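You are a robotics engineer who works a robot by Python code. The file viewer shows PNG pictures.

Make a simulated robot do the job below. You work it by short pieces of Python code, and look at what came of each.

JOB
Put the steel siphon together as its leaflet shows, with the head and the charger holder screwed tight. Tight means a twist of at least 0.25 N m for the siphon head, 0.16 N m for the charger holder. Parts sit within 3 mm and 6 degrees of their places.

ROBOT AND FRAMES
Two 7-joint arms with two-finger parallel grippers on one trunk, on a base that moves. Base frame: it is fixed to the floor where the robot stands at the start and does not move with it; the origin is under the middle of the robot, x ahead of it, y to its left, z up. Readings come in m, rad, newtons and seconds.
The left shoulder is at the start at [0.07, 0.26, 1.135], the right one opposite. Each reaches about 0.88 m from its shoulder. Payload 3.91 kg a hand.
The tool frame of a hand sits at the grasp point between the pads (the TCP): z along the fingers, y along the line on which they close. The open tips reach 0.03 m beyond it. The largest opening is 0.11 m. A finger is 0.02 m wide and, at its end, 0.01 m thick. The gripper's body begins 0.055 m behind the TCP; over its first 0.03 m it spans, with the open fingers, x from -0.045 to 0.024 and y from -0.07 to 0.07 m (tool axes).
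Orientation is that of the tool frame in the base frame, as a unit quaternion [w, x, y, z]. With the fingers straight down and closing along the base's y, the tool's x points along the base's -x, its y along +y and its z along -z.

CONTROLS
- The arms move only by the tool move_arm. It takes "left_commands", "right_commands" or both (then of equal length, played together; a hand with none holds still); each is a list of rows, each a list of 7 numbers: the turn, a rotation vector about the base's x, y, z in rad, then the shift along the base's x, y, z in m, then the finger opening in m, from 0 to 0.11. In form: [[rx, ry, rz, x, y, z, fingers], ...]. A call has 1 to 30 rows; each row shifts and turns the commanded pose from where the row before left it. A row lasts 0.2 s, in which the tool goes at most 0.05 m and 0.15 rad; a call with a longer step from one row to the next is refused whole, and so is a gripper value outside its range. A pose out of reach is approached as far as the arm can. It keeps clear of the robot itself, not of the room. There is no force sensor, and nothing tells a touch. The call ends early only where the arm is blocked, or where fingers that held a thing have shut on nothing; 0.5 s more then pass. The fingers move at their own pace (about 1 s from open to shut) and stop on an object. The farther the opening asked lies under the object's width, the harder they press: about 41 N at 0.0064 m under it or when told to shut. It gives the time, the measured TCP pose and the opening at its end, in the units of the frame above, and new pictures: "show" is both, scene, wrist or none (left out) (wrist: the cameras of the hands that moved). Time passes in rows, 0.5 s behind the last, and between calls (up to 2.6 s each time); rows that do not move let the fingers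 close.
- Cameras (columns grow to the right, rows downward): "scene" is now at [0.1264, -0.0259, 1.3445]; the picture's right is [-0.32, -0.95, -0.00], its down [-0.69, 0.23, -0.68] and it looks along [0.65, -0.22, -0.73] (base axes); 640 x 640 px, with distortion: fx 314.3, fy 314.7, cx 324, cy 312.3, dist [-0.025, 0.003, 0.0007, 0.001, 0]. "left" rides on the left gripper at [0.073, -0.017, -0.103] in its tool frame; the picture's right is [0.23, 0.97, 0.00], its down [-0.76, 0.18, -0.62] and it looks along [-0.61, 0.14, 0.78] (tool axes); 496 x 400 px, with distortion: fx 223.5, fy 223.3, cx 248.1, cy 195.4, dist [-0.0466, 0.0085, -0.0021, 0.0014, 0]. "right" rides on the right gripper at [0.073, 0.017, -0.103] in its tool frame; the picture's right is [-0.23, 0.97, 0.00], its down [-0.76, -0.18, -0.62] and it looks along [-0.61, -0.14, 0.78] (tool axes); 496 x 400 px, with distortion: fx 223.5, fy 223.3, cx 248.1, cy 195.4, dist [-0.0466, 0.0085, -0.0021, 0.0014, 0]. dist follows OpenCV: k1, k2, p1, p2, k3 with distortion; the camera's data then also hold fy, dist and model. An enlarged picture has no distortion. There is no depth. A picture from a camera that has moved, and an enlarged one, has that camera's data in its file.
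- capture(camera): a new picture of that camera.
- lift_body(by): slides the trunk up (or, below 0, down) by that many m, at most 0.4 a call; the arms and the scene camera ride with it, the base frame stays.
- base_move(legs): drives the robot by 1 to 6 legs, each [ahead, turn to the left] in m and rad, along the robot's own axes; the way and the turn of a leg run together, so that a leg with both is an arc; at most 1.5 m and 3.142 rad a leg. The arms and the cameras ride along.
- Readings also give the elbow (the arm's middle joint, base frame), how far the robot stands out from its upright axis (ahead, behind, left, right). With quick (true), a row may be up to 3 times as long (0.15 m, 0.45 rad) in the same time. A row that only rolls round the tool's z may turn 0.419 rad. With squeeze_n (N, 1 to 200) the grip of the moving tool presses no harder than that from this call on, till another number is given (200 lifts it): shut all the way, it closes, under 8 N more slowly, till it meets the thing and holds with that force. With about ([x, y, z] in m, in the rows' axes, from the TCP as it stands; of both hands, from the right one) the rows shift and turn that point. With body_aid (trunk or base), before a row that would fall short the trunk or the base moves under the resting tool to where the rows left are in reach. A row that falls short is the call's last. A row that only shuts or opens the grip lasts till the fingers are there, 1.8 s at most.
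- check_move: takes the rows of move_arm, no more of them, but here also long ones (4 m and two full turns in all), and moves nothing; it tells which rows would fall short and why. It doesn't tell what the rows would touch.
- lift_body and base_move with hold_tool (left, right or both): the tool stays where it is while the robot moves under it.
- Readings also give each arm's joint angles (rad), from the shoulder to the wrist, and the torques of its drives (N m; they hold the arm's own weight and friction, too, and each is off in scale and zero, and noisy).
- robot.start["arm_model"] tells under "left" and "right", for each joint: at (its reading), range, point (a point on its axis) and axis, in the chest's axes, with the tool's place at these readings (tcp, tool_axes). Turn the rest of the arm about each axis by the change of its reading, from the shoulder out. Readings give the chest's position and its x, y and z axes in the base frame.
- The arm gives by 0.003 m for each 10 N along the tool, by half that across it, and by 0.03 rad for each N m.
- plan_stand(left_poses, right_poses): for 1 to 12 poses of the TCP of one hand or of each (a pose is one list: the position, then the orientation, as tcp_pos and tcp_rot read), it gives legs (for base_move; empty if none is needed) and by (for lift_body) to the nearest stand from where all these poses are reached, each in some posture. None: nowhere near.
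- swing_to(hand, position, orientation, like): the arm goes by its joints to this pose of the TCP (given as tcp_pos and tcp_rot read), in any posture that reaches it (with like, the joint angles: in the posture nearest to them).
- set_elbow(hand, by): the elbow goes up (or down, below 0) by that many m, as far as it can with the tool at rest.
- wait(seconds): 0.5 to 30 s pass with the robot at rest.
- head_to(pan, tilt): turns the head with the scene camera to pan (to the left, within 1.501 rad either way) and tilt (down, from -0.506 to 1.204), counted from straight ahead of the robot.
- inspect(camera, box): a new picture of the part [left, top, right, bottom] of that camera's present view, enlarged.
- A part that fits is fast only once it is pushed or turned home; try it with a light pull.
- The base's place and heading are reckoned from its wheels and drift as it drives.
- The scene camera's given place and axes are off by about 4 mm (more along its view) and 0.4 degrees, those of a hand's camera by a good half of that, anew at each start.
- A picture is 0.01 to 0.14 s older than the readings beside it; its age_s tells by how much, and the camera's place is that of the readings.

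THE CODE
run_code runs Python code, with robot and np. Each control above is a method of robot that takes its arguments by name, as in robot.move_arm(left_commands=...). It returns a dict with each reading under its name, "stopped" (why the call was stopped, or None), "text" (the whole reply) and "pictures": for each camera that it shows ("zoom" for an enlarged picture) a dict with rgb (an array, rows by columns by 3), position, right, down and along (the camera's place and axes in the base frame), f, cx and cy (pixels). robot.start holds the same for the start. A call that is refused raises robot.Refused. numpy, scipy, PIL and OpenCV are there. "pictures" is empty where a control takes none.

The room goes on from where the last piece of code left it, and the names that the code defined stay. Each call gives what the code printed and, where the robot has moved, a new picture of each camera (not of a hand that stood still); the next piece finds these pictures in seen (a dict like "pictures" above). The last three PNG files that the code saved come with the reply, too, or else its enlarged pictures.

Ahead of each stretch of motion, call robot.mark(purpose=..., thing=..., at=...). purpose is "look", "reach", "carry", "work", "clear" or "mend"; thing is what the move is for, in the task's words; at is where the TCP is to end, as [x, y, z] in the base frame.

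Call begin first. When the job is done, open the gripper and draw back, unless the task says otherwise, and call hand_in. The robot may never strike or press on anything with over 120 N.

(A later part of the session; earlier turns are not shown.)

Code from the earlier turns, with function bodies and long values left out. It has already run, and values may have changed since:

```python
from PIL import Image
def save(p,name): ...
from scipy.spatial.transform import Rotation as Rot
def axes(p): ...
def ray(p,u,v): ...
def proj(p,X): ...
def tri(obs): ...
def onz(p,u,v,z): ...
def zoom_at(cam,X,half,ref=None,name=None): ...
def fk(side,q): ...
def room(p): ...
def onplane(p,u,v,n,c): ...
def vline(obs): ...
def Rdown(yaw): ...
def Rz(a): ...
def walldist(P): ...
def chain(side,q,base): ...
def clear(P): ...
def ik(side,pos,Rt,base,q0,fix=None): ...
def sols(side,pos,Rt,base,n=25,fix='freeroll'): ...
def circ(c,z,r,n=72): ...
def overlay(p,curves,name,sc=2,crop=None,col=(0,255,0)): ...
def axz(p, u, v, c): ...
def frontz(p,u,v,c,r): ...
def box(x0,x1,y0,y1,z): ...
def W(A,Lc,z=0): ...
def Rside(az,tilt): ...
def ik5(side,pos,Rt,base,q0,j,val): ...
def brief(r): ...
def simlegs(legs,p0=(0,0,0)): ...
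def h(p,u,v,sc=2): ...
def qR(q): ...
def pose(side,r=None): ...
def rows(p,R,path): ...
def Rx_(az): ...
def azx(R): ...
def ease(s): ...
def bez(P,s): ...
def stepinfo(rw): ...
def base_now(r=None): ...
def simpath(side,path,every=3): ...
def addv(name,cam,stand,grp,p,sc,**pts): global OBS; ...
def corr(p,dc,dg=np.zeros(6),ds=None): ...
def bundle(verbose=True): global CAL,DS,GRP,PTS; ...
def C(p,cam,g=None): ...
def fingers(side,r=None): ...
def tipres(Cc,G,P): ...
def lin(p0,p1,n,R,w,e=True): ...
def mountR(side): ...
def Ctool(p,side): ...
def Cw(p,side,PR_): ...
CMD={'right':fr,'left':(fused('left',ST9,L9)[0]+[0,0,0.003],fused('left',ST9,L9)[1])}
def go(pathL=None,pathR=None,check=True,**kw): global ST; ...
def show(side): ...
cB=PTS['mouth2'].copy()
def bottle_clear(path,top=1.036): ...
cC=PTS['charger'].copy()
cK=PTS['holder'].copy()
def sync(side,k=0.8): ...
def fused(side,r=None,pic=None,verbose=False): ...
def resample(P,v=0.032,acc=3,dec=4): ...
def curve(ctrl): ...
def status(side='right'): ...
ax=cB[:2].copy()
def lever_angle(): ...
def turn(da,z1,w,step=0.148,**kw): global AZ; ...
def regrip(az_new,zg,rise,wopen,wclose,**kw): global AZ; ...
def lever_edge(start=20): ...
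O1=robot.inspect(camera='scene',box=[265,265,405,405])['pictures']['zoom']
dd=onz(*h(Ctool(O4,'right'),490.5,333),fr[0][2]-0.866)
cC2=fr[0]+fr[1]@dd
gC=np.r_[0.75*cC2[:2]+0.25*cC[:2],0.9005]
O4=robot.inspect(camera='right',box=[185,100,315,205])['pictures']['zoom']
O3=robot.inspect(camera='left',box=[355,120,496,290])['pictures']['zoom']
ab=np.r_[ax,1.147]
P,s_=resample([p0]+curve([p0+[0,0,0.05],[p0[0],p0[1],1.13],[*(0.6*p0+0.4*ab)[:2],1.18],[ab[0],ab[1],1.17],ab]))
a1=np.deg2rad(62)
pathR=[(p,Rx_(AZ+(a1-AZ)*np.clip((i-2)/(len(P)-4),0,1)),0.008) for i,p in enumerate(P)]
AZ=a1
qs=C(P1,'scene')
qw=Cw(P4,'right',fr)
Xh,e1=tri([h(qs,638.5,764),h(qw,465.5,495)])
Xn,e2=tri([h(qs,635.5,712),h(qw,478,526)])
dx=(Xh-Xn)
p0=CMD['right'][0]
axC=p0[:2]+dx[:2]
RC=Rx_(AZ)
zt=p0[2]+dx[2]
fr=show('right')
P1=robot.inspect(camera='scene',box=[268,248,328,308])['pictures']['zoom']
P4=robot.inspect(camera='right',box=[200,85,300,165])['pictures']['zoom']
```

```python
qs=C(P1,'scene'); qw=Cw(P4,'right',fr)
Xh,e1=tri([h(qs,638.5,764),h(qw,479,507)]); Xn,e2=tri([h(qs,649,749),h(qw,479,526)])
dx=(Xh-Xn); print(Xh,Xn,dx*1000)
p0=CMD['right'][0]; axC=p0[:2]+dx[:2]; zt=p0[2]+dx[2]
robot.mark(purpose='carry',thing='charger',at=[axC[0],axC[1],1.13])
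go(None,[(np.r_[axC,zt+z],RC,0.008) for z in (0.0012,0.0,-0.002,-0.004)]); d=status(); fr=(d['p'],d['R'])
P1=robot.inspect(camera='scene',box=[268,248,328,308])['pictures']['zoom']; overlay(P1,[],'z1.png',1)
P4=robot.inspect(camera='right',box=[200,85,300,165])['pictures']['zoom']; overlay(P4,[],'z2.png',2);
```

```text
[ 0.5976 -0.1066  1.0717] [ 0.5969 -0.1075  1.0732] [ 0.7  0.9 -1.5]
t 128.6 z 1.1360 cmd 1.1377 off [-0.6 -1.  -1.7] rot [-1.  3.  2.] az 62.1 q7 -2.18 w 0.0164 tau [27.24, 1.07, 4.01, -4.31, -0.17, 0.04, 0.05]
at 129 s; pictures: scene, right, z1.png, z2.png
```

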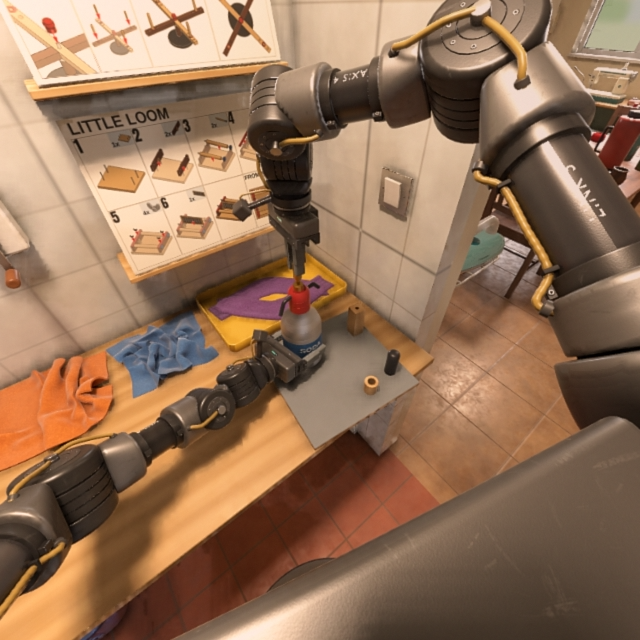

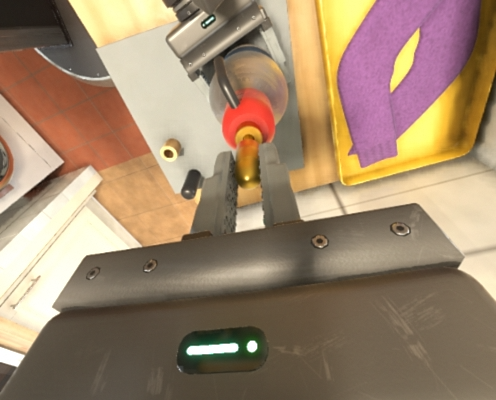

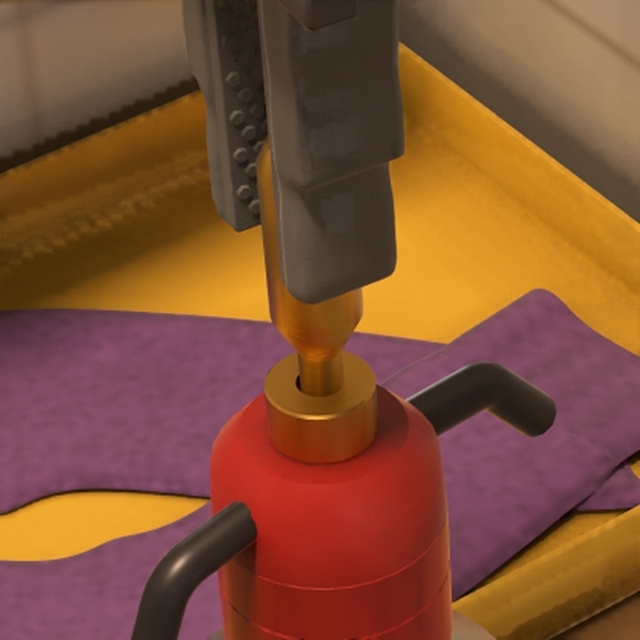

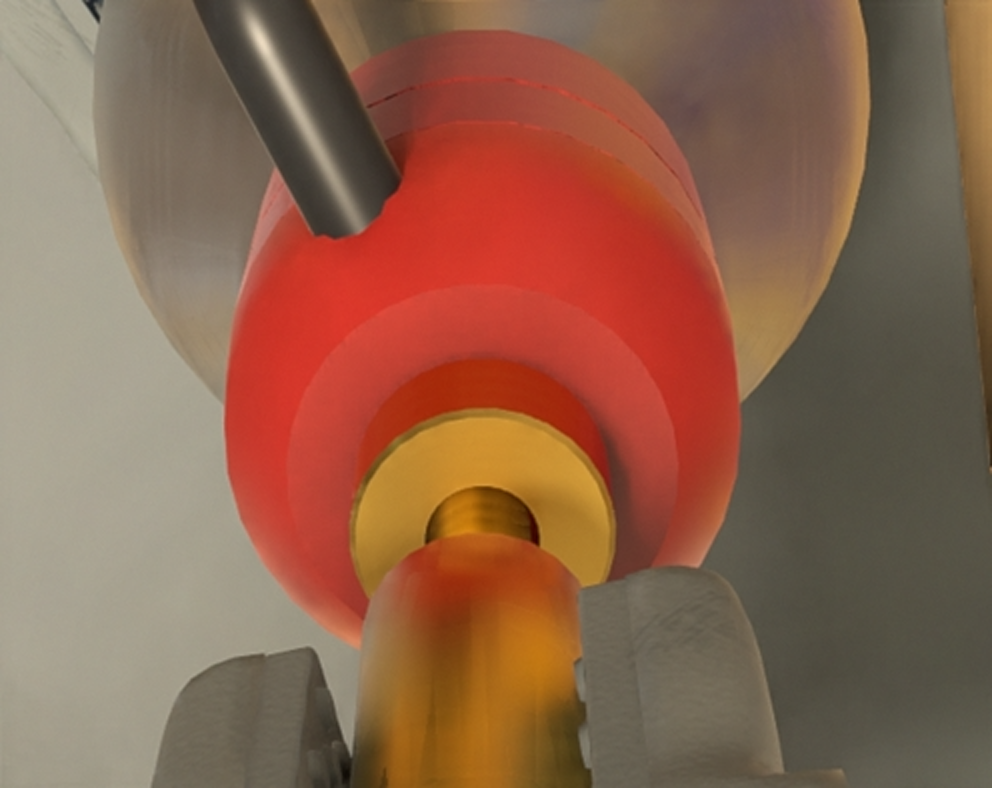

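```python
axC=axC+[0.0004,0.0]
robot.mark(purpose='work',thing='charger',at=[axC[0],axC[1],1.129])
go(None,[(np.r_[axC,zt+z],RC,0.008) for z in (-0.007,-0.010,-0.012,-0.0135)]); d=status(); fr=(d['p'],d['R'])
P1=robot.inspect(camera='scene',box=[268,248,328,308])['pictures']['zoom']; overlay(P1,[],'z1.png',2)
P4=robot.inspect(camera='right',box=[185,100,315,205])['pictures']['zoom']; overlay(P4,[],'z2.png',2);
```

```text
t 129.7 z 1.1293 cmd 1.1282 off [-0.9 -0.2  1.1] rot [-3.  1. -2.] az 61.9 q7 -2.171 w 0.0164 tau [24.17, 0.5, 3.6, -2.83, 0.13, 0.21, 0.04]
at 130 s; pictures: scene, right, z1.png, z2.png
```

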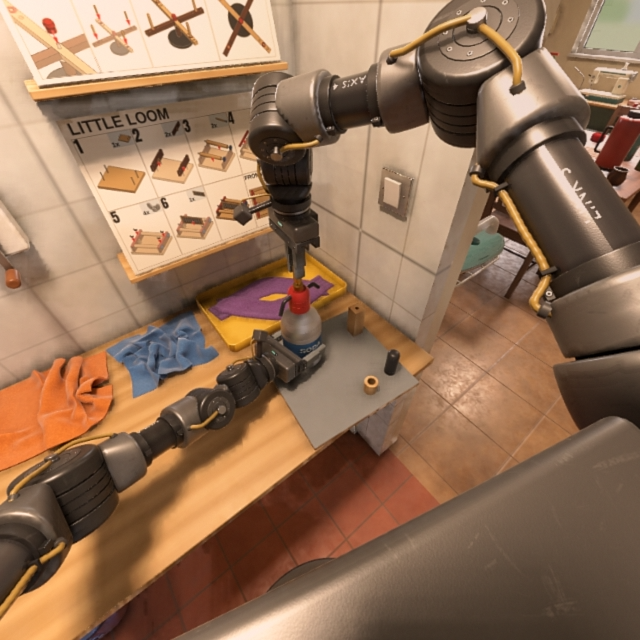

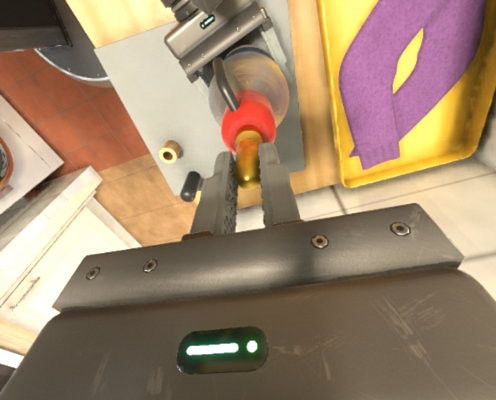

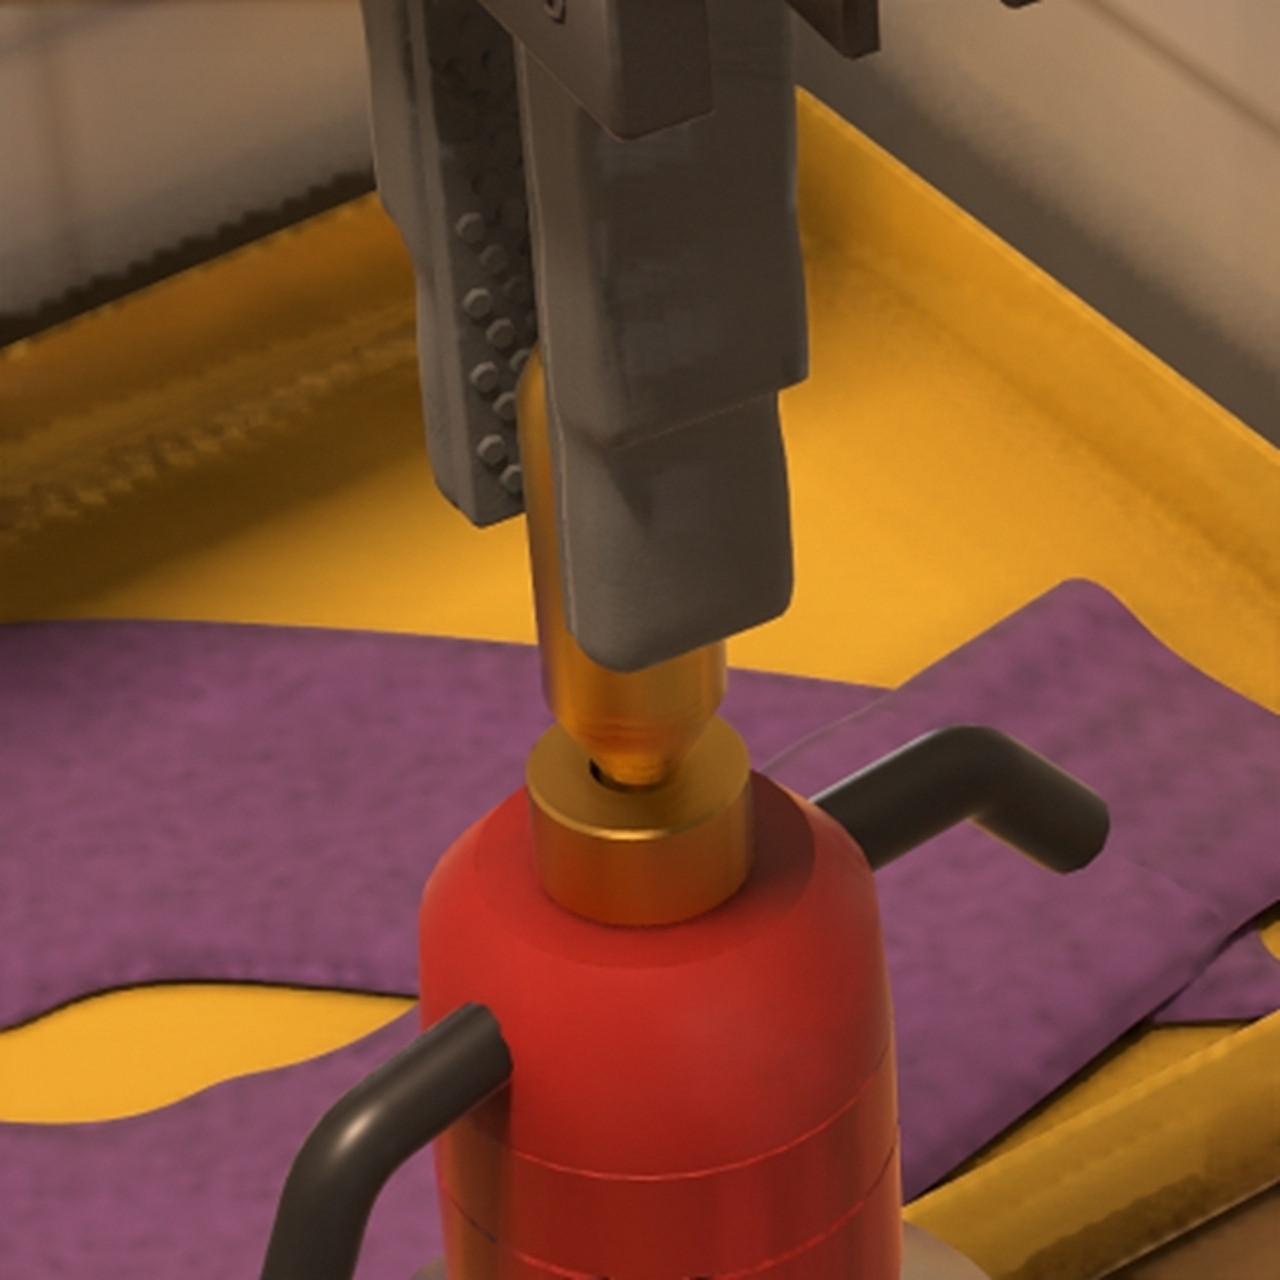

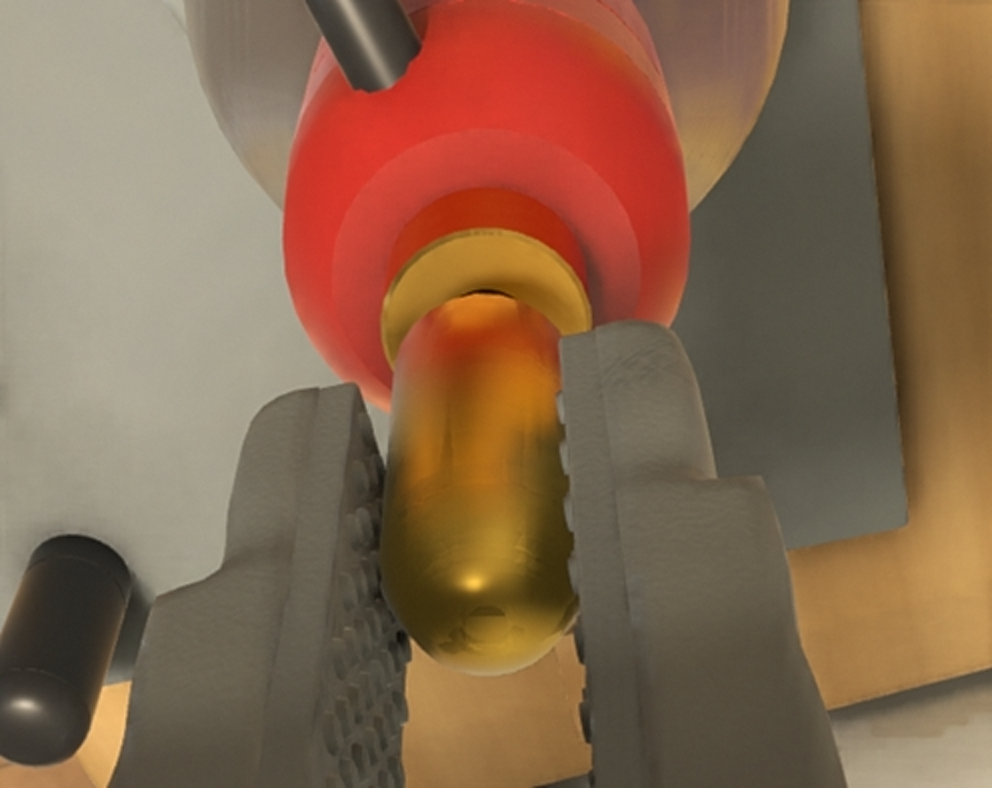

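```python
go(None,[(np.r_[axC,zt-0.016],RC,0.008)]); d=status()
P1b=robot.inspect(camera='scene',box=[268,248,328,308])['pictures']['zoom']
Image.fromarray(np.hstack([overlay(P1,[],None,3,crop=[220,250,420,480]),overlay(P1b,[],None,3,crop=[220,250,420,480])])).save('z1.png')
```

```text
t 129.9 z 1.1292 cmd 1.1257 off [-1.  -0.2  3.5] rot [-3.  1. -1.] az 61.9 q7 -2.171 w 0.0164 tau [22.03, 0.37, 3.49, -2.67, 0.16, 0.05, 0.08]
at 130 s; pictures: scene, z1.png
```

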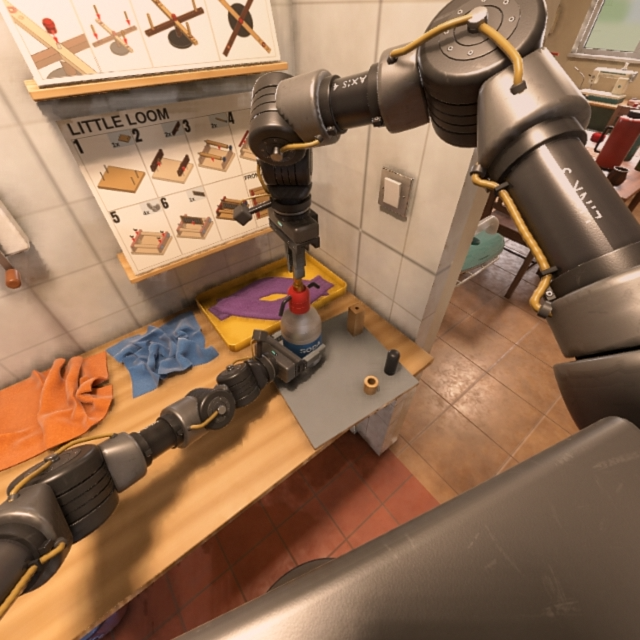

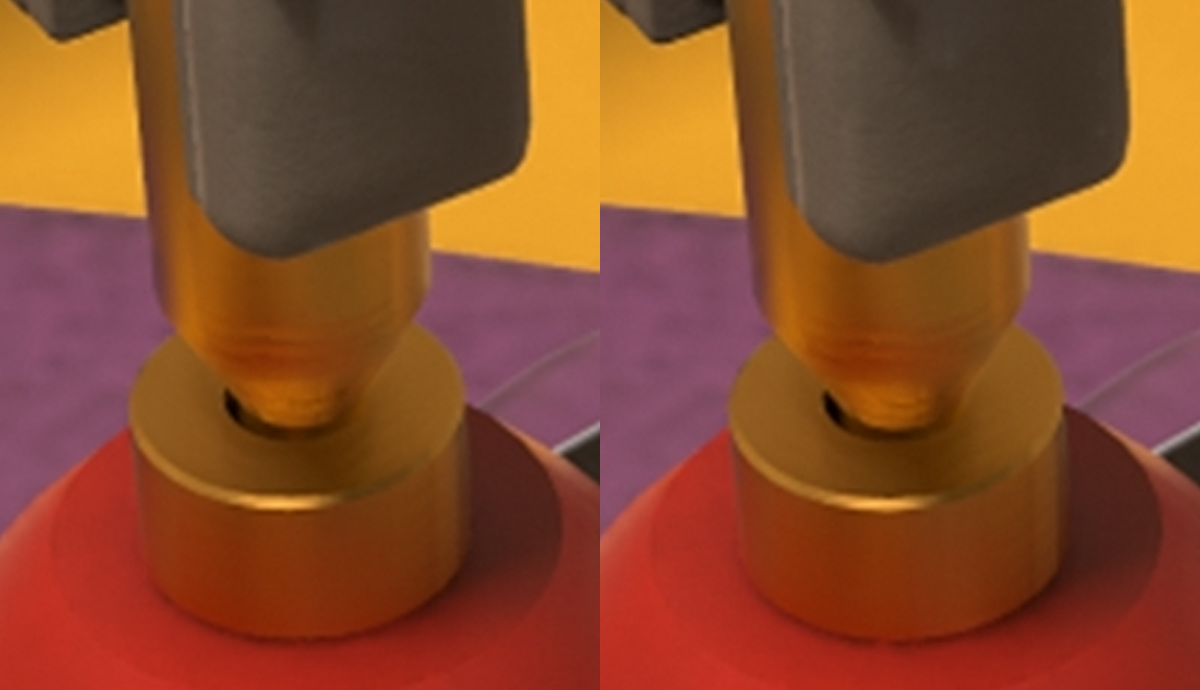

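```python
p0=np.r_[axC,1.130]
robot.mark(purpose='clear',thing='charger',at=[axC[0],axC[1],1.17])
go(None,[(p0,RC,0.008),(p0,RC,0.046)])
preK=np.array([cK[0]+0.0008,cK[1]+0.0004,0.951])
P,s_=resample([p0]+curve([np.r_[axC,1.16],np.r_[axC,1.205],[*(0.5*(axC+cK[:2])),1.20],[cK[0],cK[1],1.12],[preK[0],preK[1],1.04],preK]),v=0.034)
pathR=[(p,RC,0.046) for p in P]
print(stepinfo(rows(*CMD['right'],pathR)),[(round(float(np.hypot(*(p-cB)[:2])),3),round(float(p[2]-0.03),3)) for p in P])
robot.mark(purpose='reach',thing='charger holder',at=[cK[0],cK[1],0.898])
go(None,pathR); fr=show('right'); fl=fused('left')
Q1=robot.inspect(camera='scene',box=[268,248,328,308])['pictures']['zoom']; save(Q1,'z1.png')
Q4=robot.inspect(camera='right',box=[185,85,315,190])['pictures']['zoom']
cv=[circ(cK,0.898,0.0145),circ(cK,0.8305,0.0145)]
overlay(Cw(Q4,'right',fr),cv,'z2.png',2)
Q3=robot.inspect(camera='left',box=[355,90,496,260])['pictures']['zoom']; overlay(Cw(Q3,'left',fl),cv+fingers('right'),'z3.png',2);
```

```text
(15, np.float64(0.0), np.float64(0.033)) [(0.002, 1.111), (0.002, 1.133), (0.024, 1.153), (0.057, 1.152), (0.089, 1.144), (0.119, 1.13), (0.147, 1.112), (0.172, 1.09), (0.193, 1.064), (0.208, 1.035), (0.218, 1.004), (0.224, 0.971), (0.225, 0.946), (0.225, 0.929), (0.225, 0.921)]
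right 134.2 [ 0.385  -0.1754  0.9489] off mm [ 1.1 -1.9 -2.1] rot off mrad [1.9 3.1 0.3] az 62.0 w 0.0456 
   q [1.787, 0.794, -2.159, 1.883, -1.117, 0.019, -2.265] tau [22.31, -1.74, 5.31, -0.82, 0.12, -0.05, 0.0] elbow [ 0.245 -0.146  1.319] chest z 1.2734
at 134 s; pictures: scene, right, z1.png, z2.png, z3.png
```

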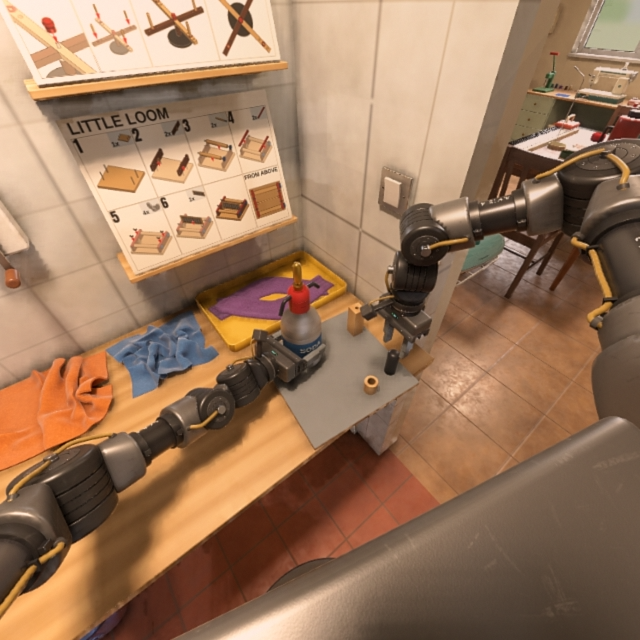

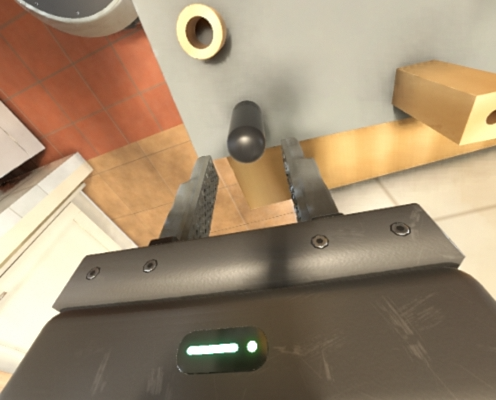

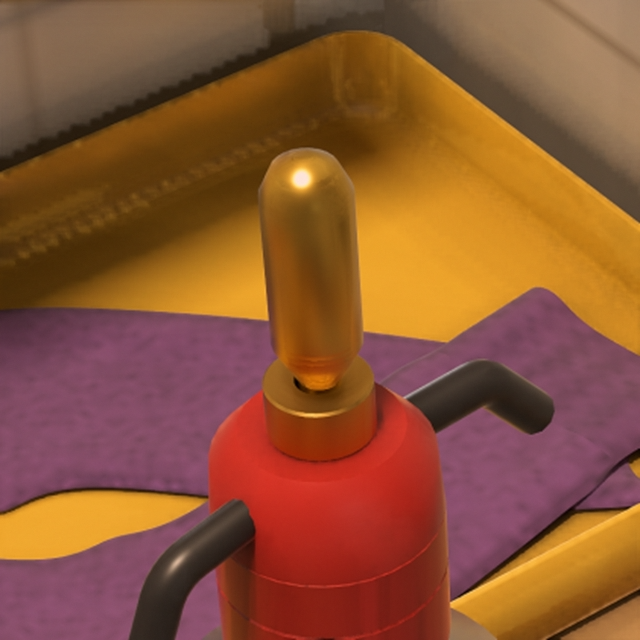

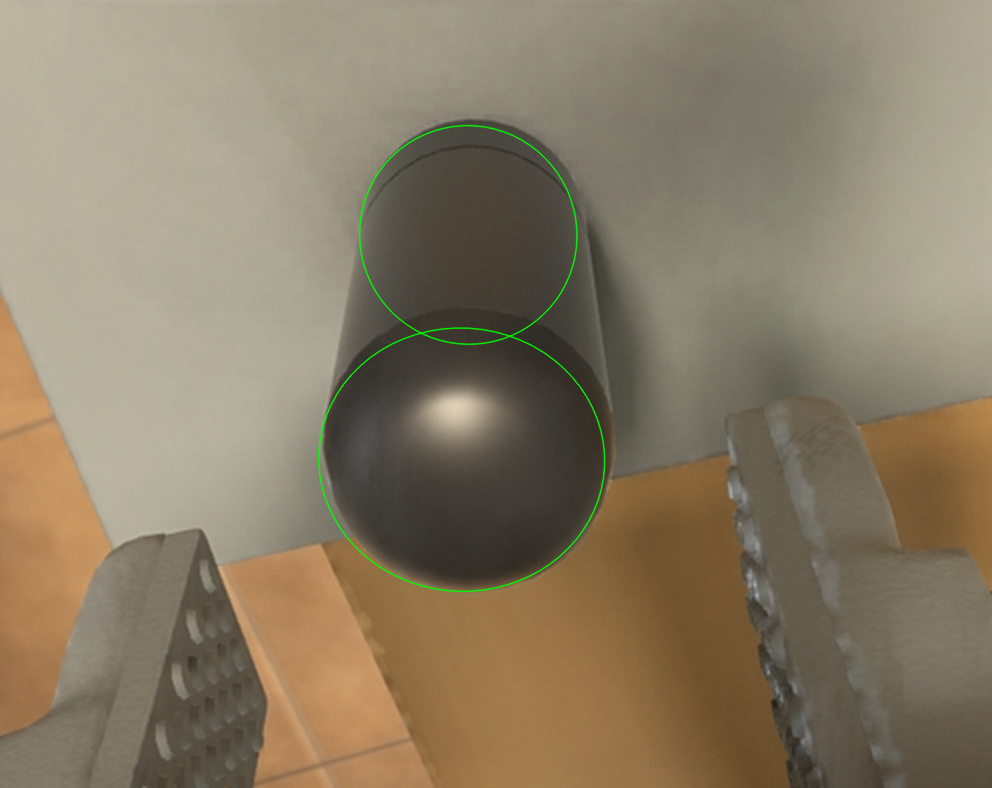

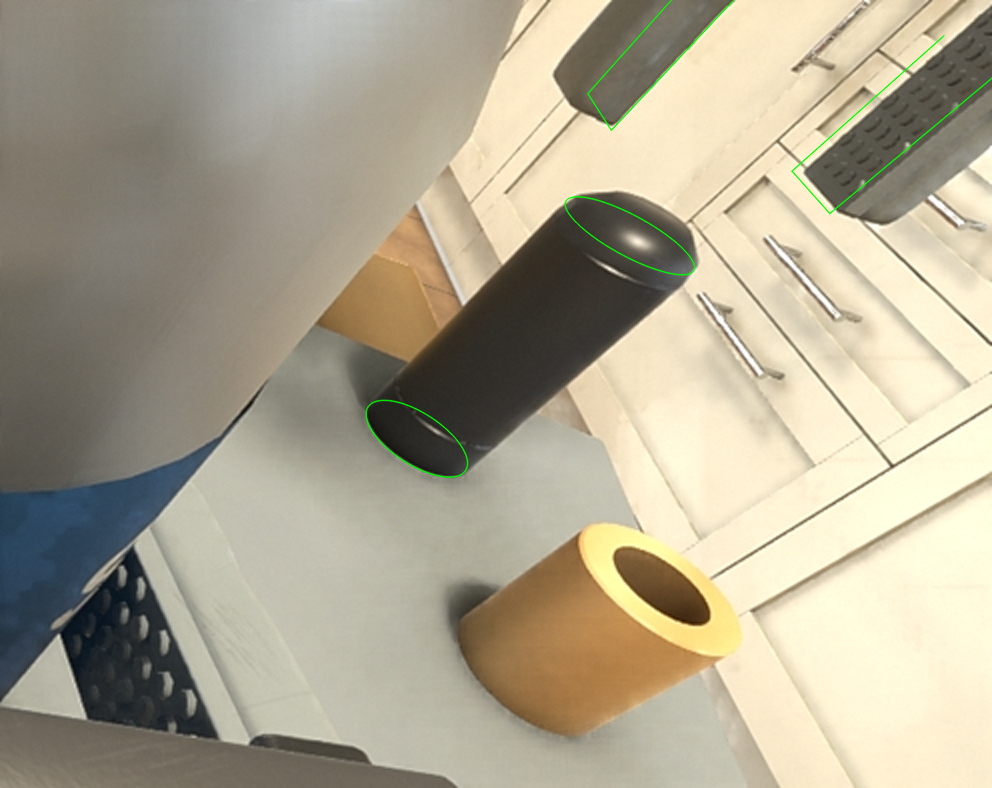

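```python
cK2=cK+fr[1]@np.array([0.0003,0.0006,0]); CMD['right']=(fr[0],Rot.from_rotvec([0,0.002,0]).as_matrix()@CMD['right'][1])
gK=np.r_[cK2[:2],0.894]
robot.mark(purpose='reach',thing='charger holder',at=gK.tolist())
go(None,[(np.r_[gK[:2],z],RC,0.046) for z in (0.940,0.924,0.907,0.897,0.894)]+[(gK,RC,0.018)],squeeze_n=25); fr=show('right'); frK=fr
Q4=robot.inspect(camera='right',box=[175,105,325,226])['pictures']['zoom']
overlay(Ctool(Q4,'right'),[circ([0,0],fr[0][2]-0.895,0.0148),circ([0,0],fr[0][2]-0.8305,0.0148)],'z2.png',2)
Q1b=robot.inspect(camera='scene',box=[365,325,430,390])['pictures']['zoom']; overlay(C(Q1b,'scene'),[circ(fr[0],0.8305,0.0148)],'z1.png',1);
```

```text
right 136.7 [ 0.382  -0.1728  0.8937] off mm [-1.8  1.2 -0.3] rot off mrad [-1.1  0.8  0. ] az 62.0 w 0.0294 
   q [1.66, 0.777, -2.171, 1.824, -1.035, -0.066, -2.304] tau [21.42, -0.3, 4.87, -0.16, 0.02, 0.08, 0.03] elbow [ 0.255 -0.145  1.283] chest z 1.2735
at 137 s; pictures: scene, right, z2.png, z1.png
```

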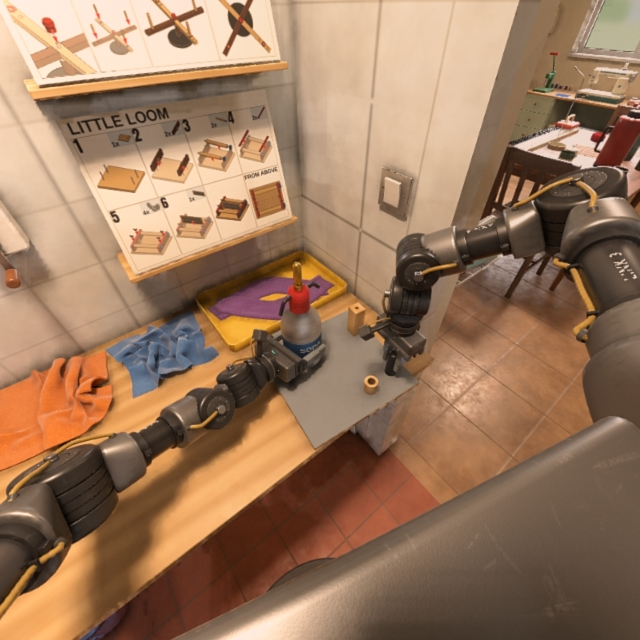

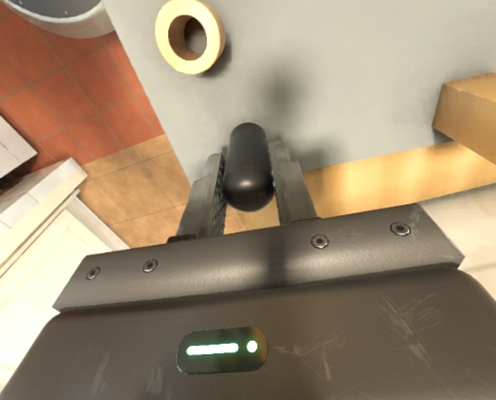

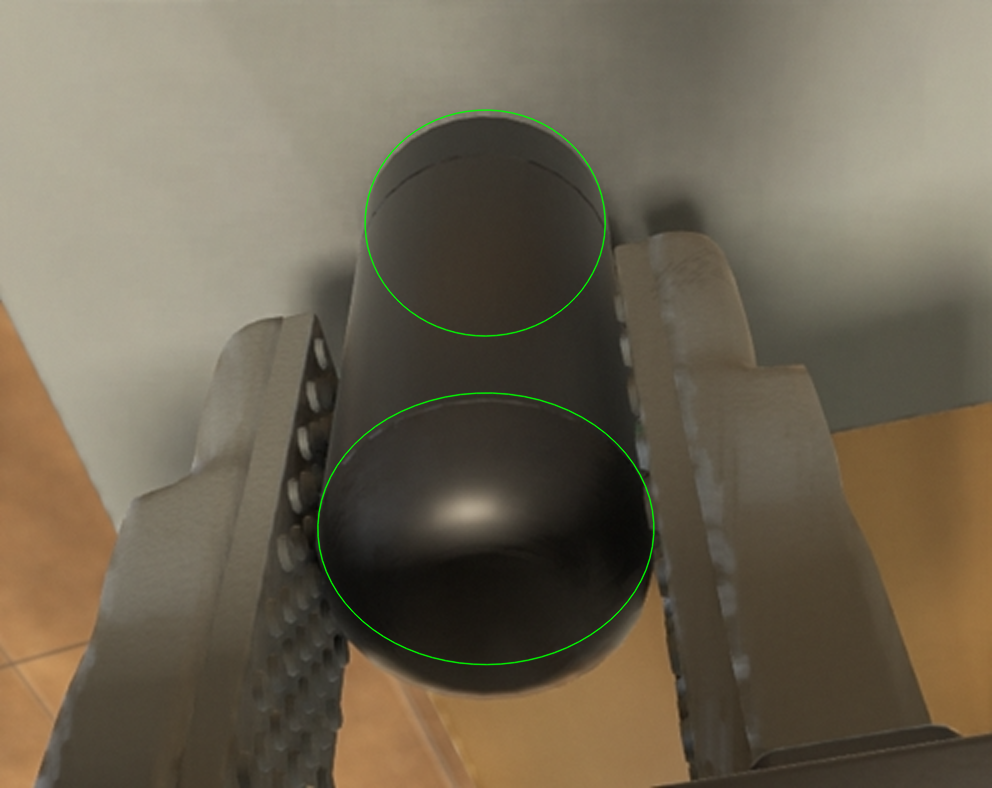

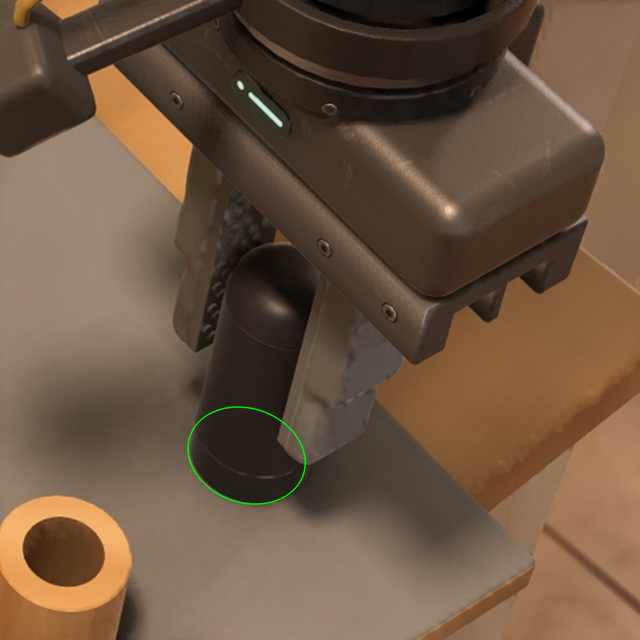

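```python
sync('right',0.6)
print('charger top',axz(C(Q1,'scene'),305,157,cB),axz(C(Q1,'scene'),317,345,cB))
ax=np.array([0.5985,-0.1067])
p0=CMD['right'][0]; ab=np.r_[ax,1.195]
P,s_=resample([p0]+curve([p0+[0,0,0.04],[p0[0],p0[1],1.16],[*(0.6*p0+0.4*ab)[:2],1.23],[ab[0],ab[1],1.222],ab]),v=0.034)
a1=np.deg2rad(92)
pathR=[(p,Rx_(AZ+(a1-AZ)*ease((i-3)/(len(P)-5))),0.018) for i,p in enumerate(P)]
print(stepinfo(rows(*CMD['right'],pathR)),[(round(float(np.hypot(*(p-cB)[:2])),3),round(float(p[2]-0.063),3)) for p in P])
robot.mark(purpose='carry',thing='charger holder',at=[ax[0],ax[1],1.13])
go(None,pathR); AZ=a1; fr=show('right')
T1=robot.inspect(camera='scene',box=[266,235,326,295])['pictures']['zoom']; overlay(C(T1,'scene'),[circ(fr[0],fr[0][2]-0.063,0.0148),circ(fr[0],1.0712,0.011)],'z1.png',2)
T4=robot.inspect(camera='right',box=[200,80,300,160])['pictures']['zoom']; overlay(Cw(T4,'right',fr),[circ(fr[0],fr[0][2]-0.063,0.0148),circ(fr[0],1.0712,0.011)],'z2.png',2);
```

```text
charger top (np.float64(1.1235), 0.001) (np.float64(1.0791), 0.0006)
(17, np.float64(0.065), np.float64(0.032)) [(0.226, 0.841), (0.226, 0.863), (0.226, 0.894), (0.224, 0.926), (0.22, 0.958), (0.214, 0.989), (0.205, 1.019), (0.193, 1.049), (0.177, 1.076), (0.156, 1.1), (0.132, 1.121), (0.104, 1.136), (0.073, 1.145), (0.042, 1.148), (0.018, 1.145), (0.004, 1.139), (0.001, 1.132)]
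right 140.6 [ 0.5987 -0.1068  1.1979] off mm [ 0.2 -0.1  2.9] rot off mrad [-0.5 -6.  -0.3] az 92.0 w 0.0293 
   q [2.21, 0.133, -2.271, 1.276, -1.183, 0.771, -2.765] tau [27.65, 1.25, 3.8, -4.61, 0.13, -0.04, 0.06] elbow [0.347 0.062 1.483] chest z 1.2732
at 141 s; pictures: scene, right, z1.png, z2.png
```

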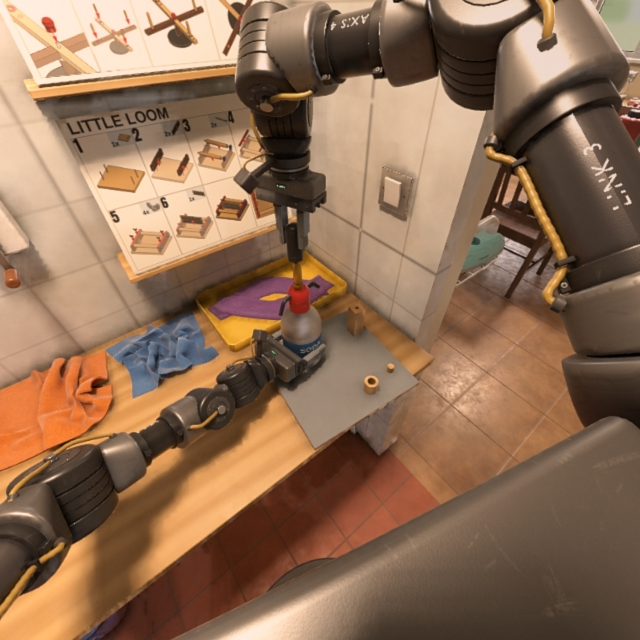

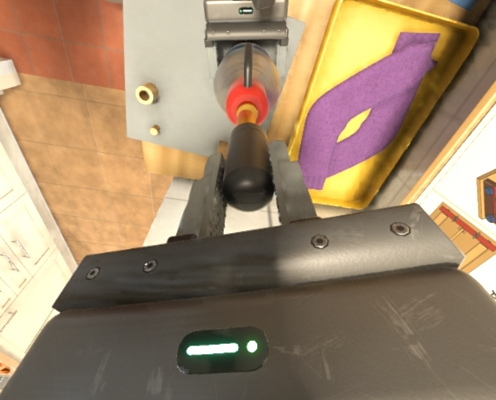

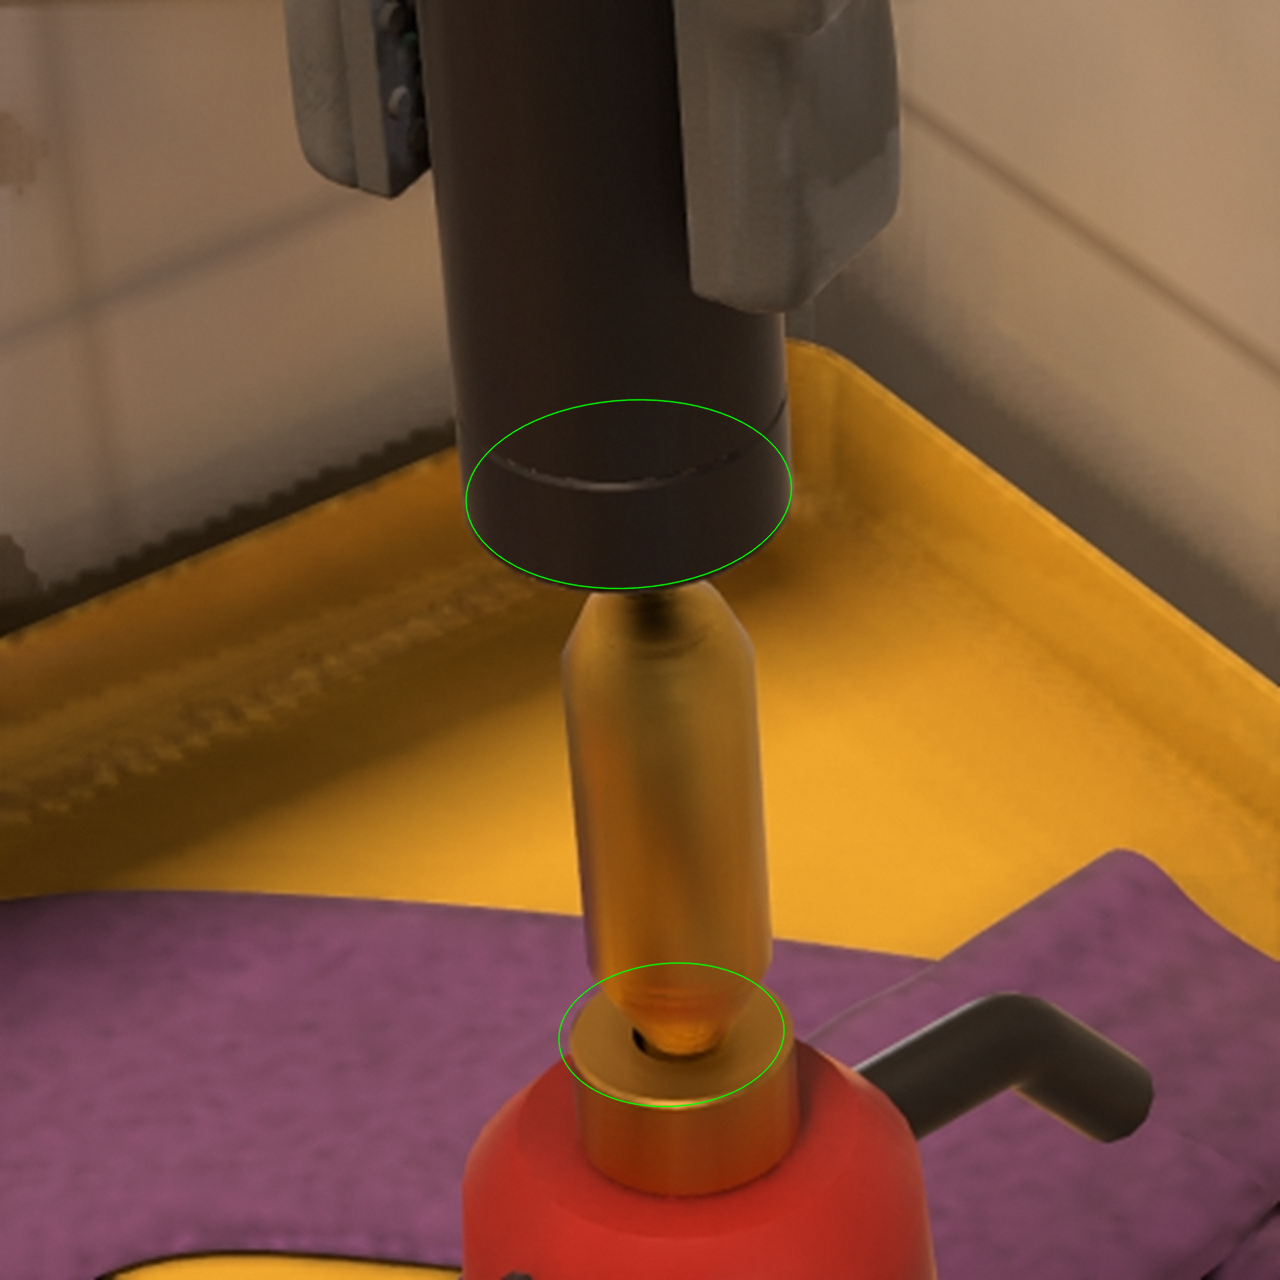

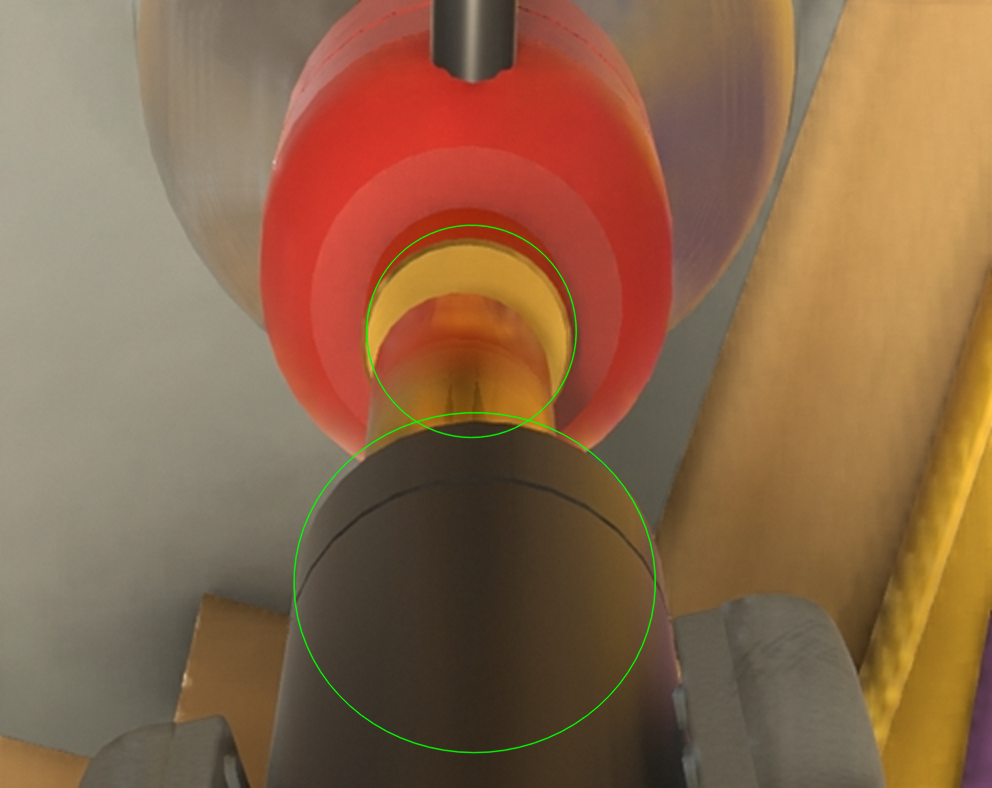

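```python
CMD['right']=(fr[0]-[0,0,0.0005],Rot.from_rotvec([0,-0.003,0]).as_matrix()@CMD['right'][1])
ax=fr[0][:2]+[-0.0005,-0.0008]; RK=Rx_(AZ); print(ax)
robot.mark(purpose='carry',thing='charger holder',at=[ax[0],ax[1],1.13])
go(None,[(np.r_[ax,z],RK,0.018) for z in (1.194,1.187,1.179,1.169,1.158,1.148,1.141,1.137)]); d=status(); fr=(d['p'],d['R'])
T1=robot.inspect(camera='scene',box=[268,248,328,308])['pictures']['zoom']; cv=[circ(fr[0],fr[0][2]-0.063,0.0148),circ(fr[0],1.0592,0.011),circ(fr[0],1.0592,0.017)]
overlay(C(T1,'scene'),cv,'z1.png',2)
T4=robot.inspect(camera='right',box=[200,85,300,165])['pictures']['zoom']; overlay(Cw(T4,'right',fr),cv,'z2.png',2)
save(robot.inspect(camera='scene',box=[350,340,415,405])['pictures']['zoom'],'z3.png')
```

```text
[ 0.5982092  -0.10763082]
t 142.6 z 1.1355 cmd 1.1370 off [-0.3 -0.1 -1.5] rot [ 2. -5. -0.] az 92.0 q7 -2.691 w 0.0293 tau [27.49, 1.06, 4.06, -4.47, 0.12, -0.04, 0.03]
at 143 s; pictures: scene, right, z1.png, z2.png, z3.png
```

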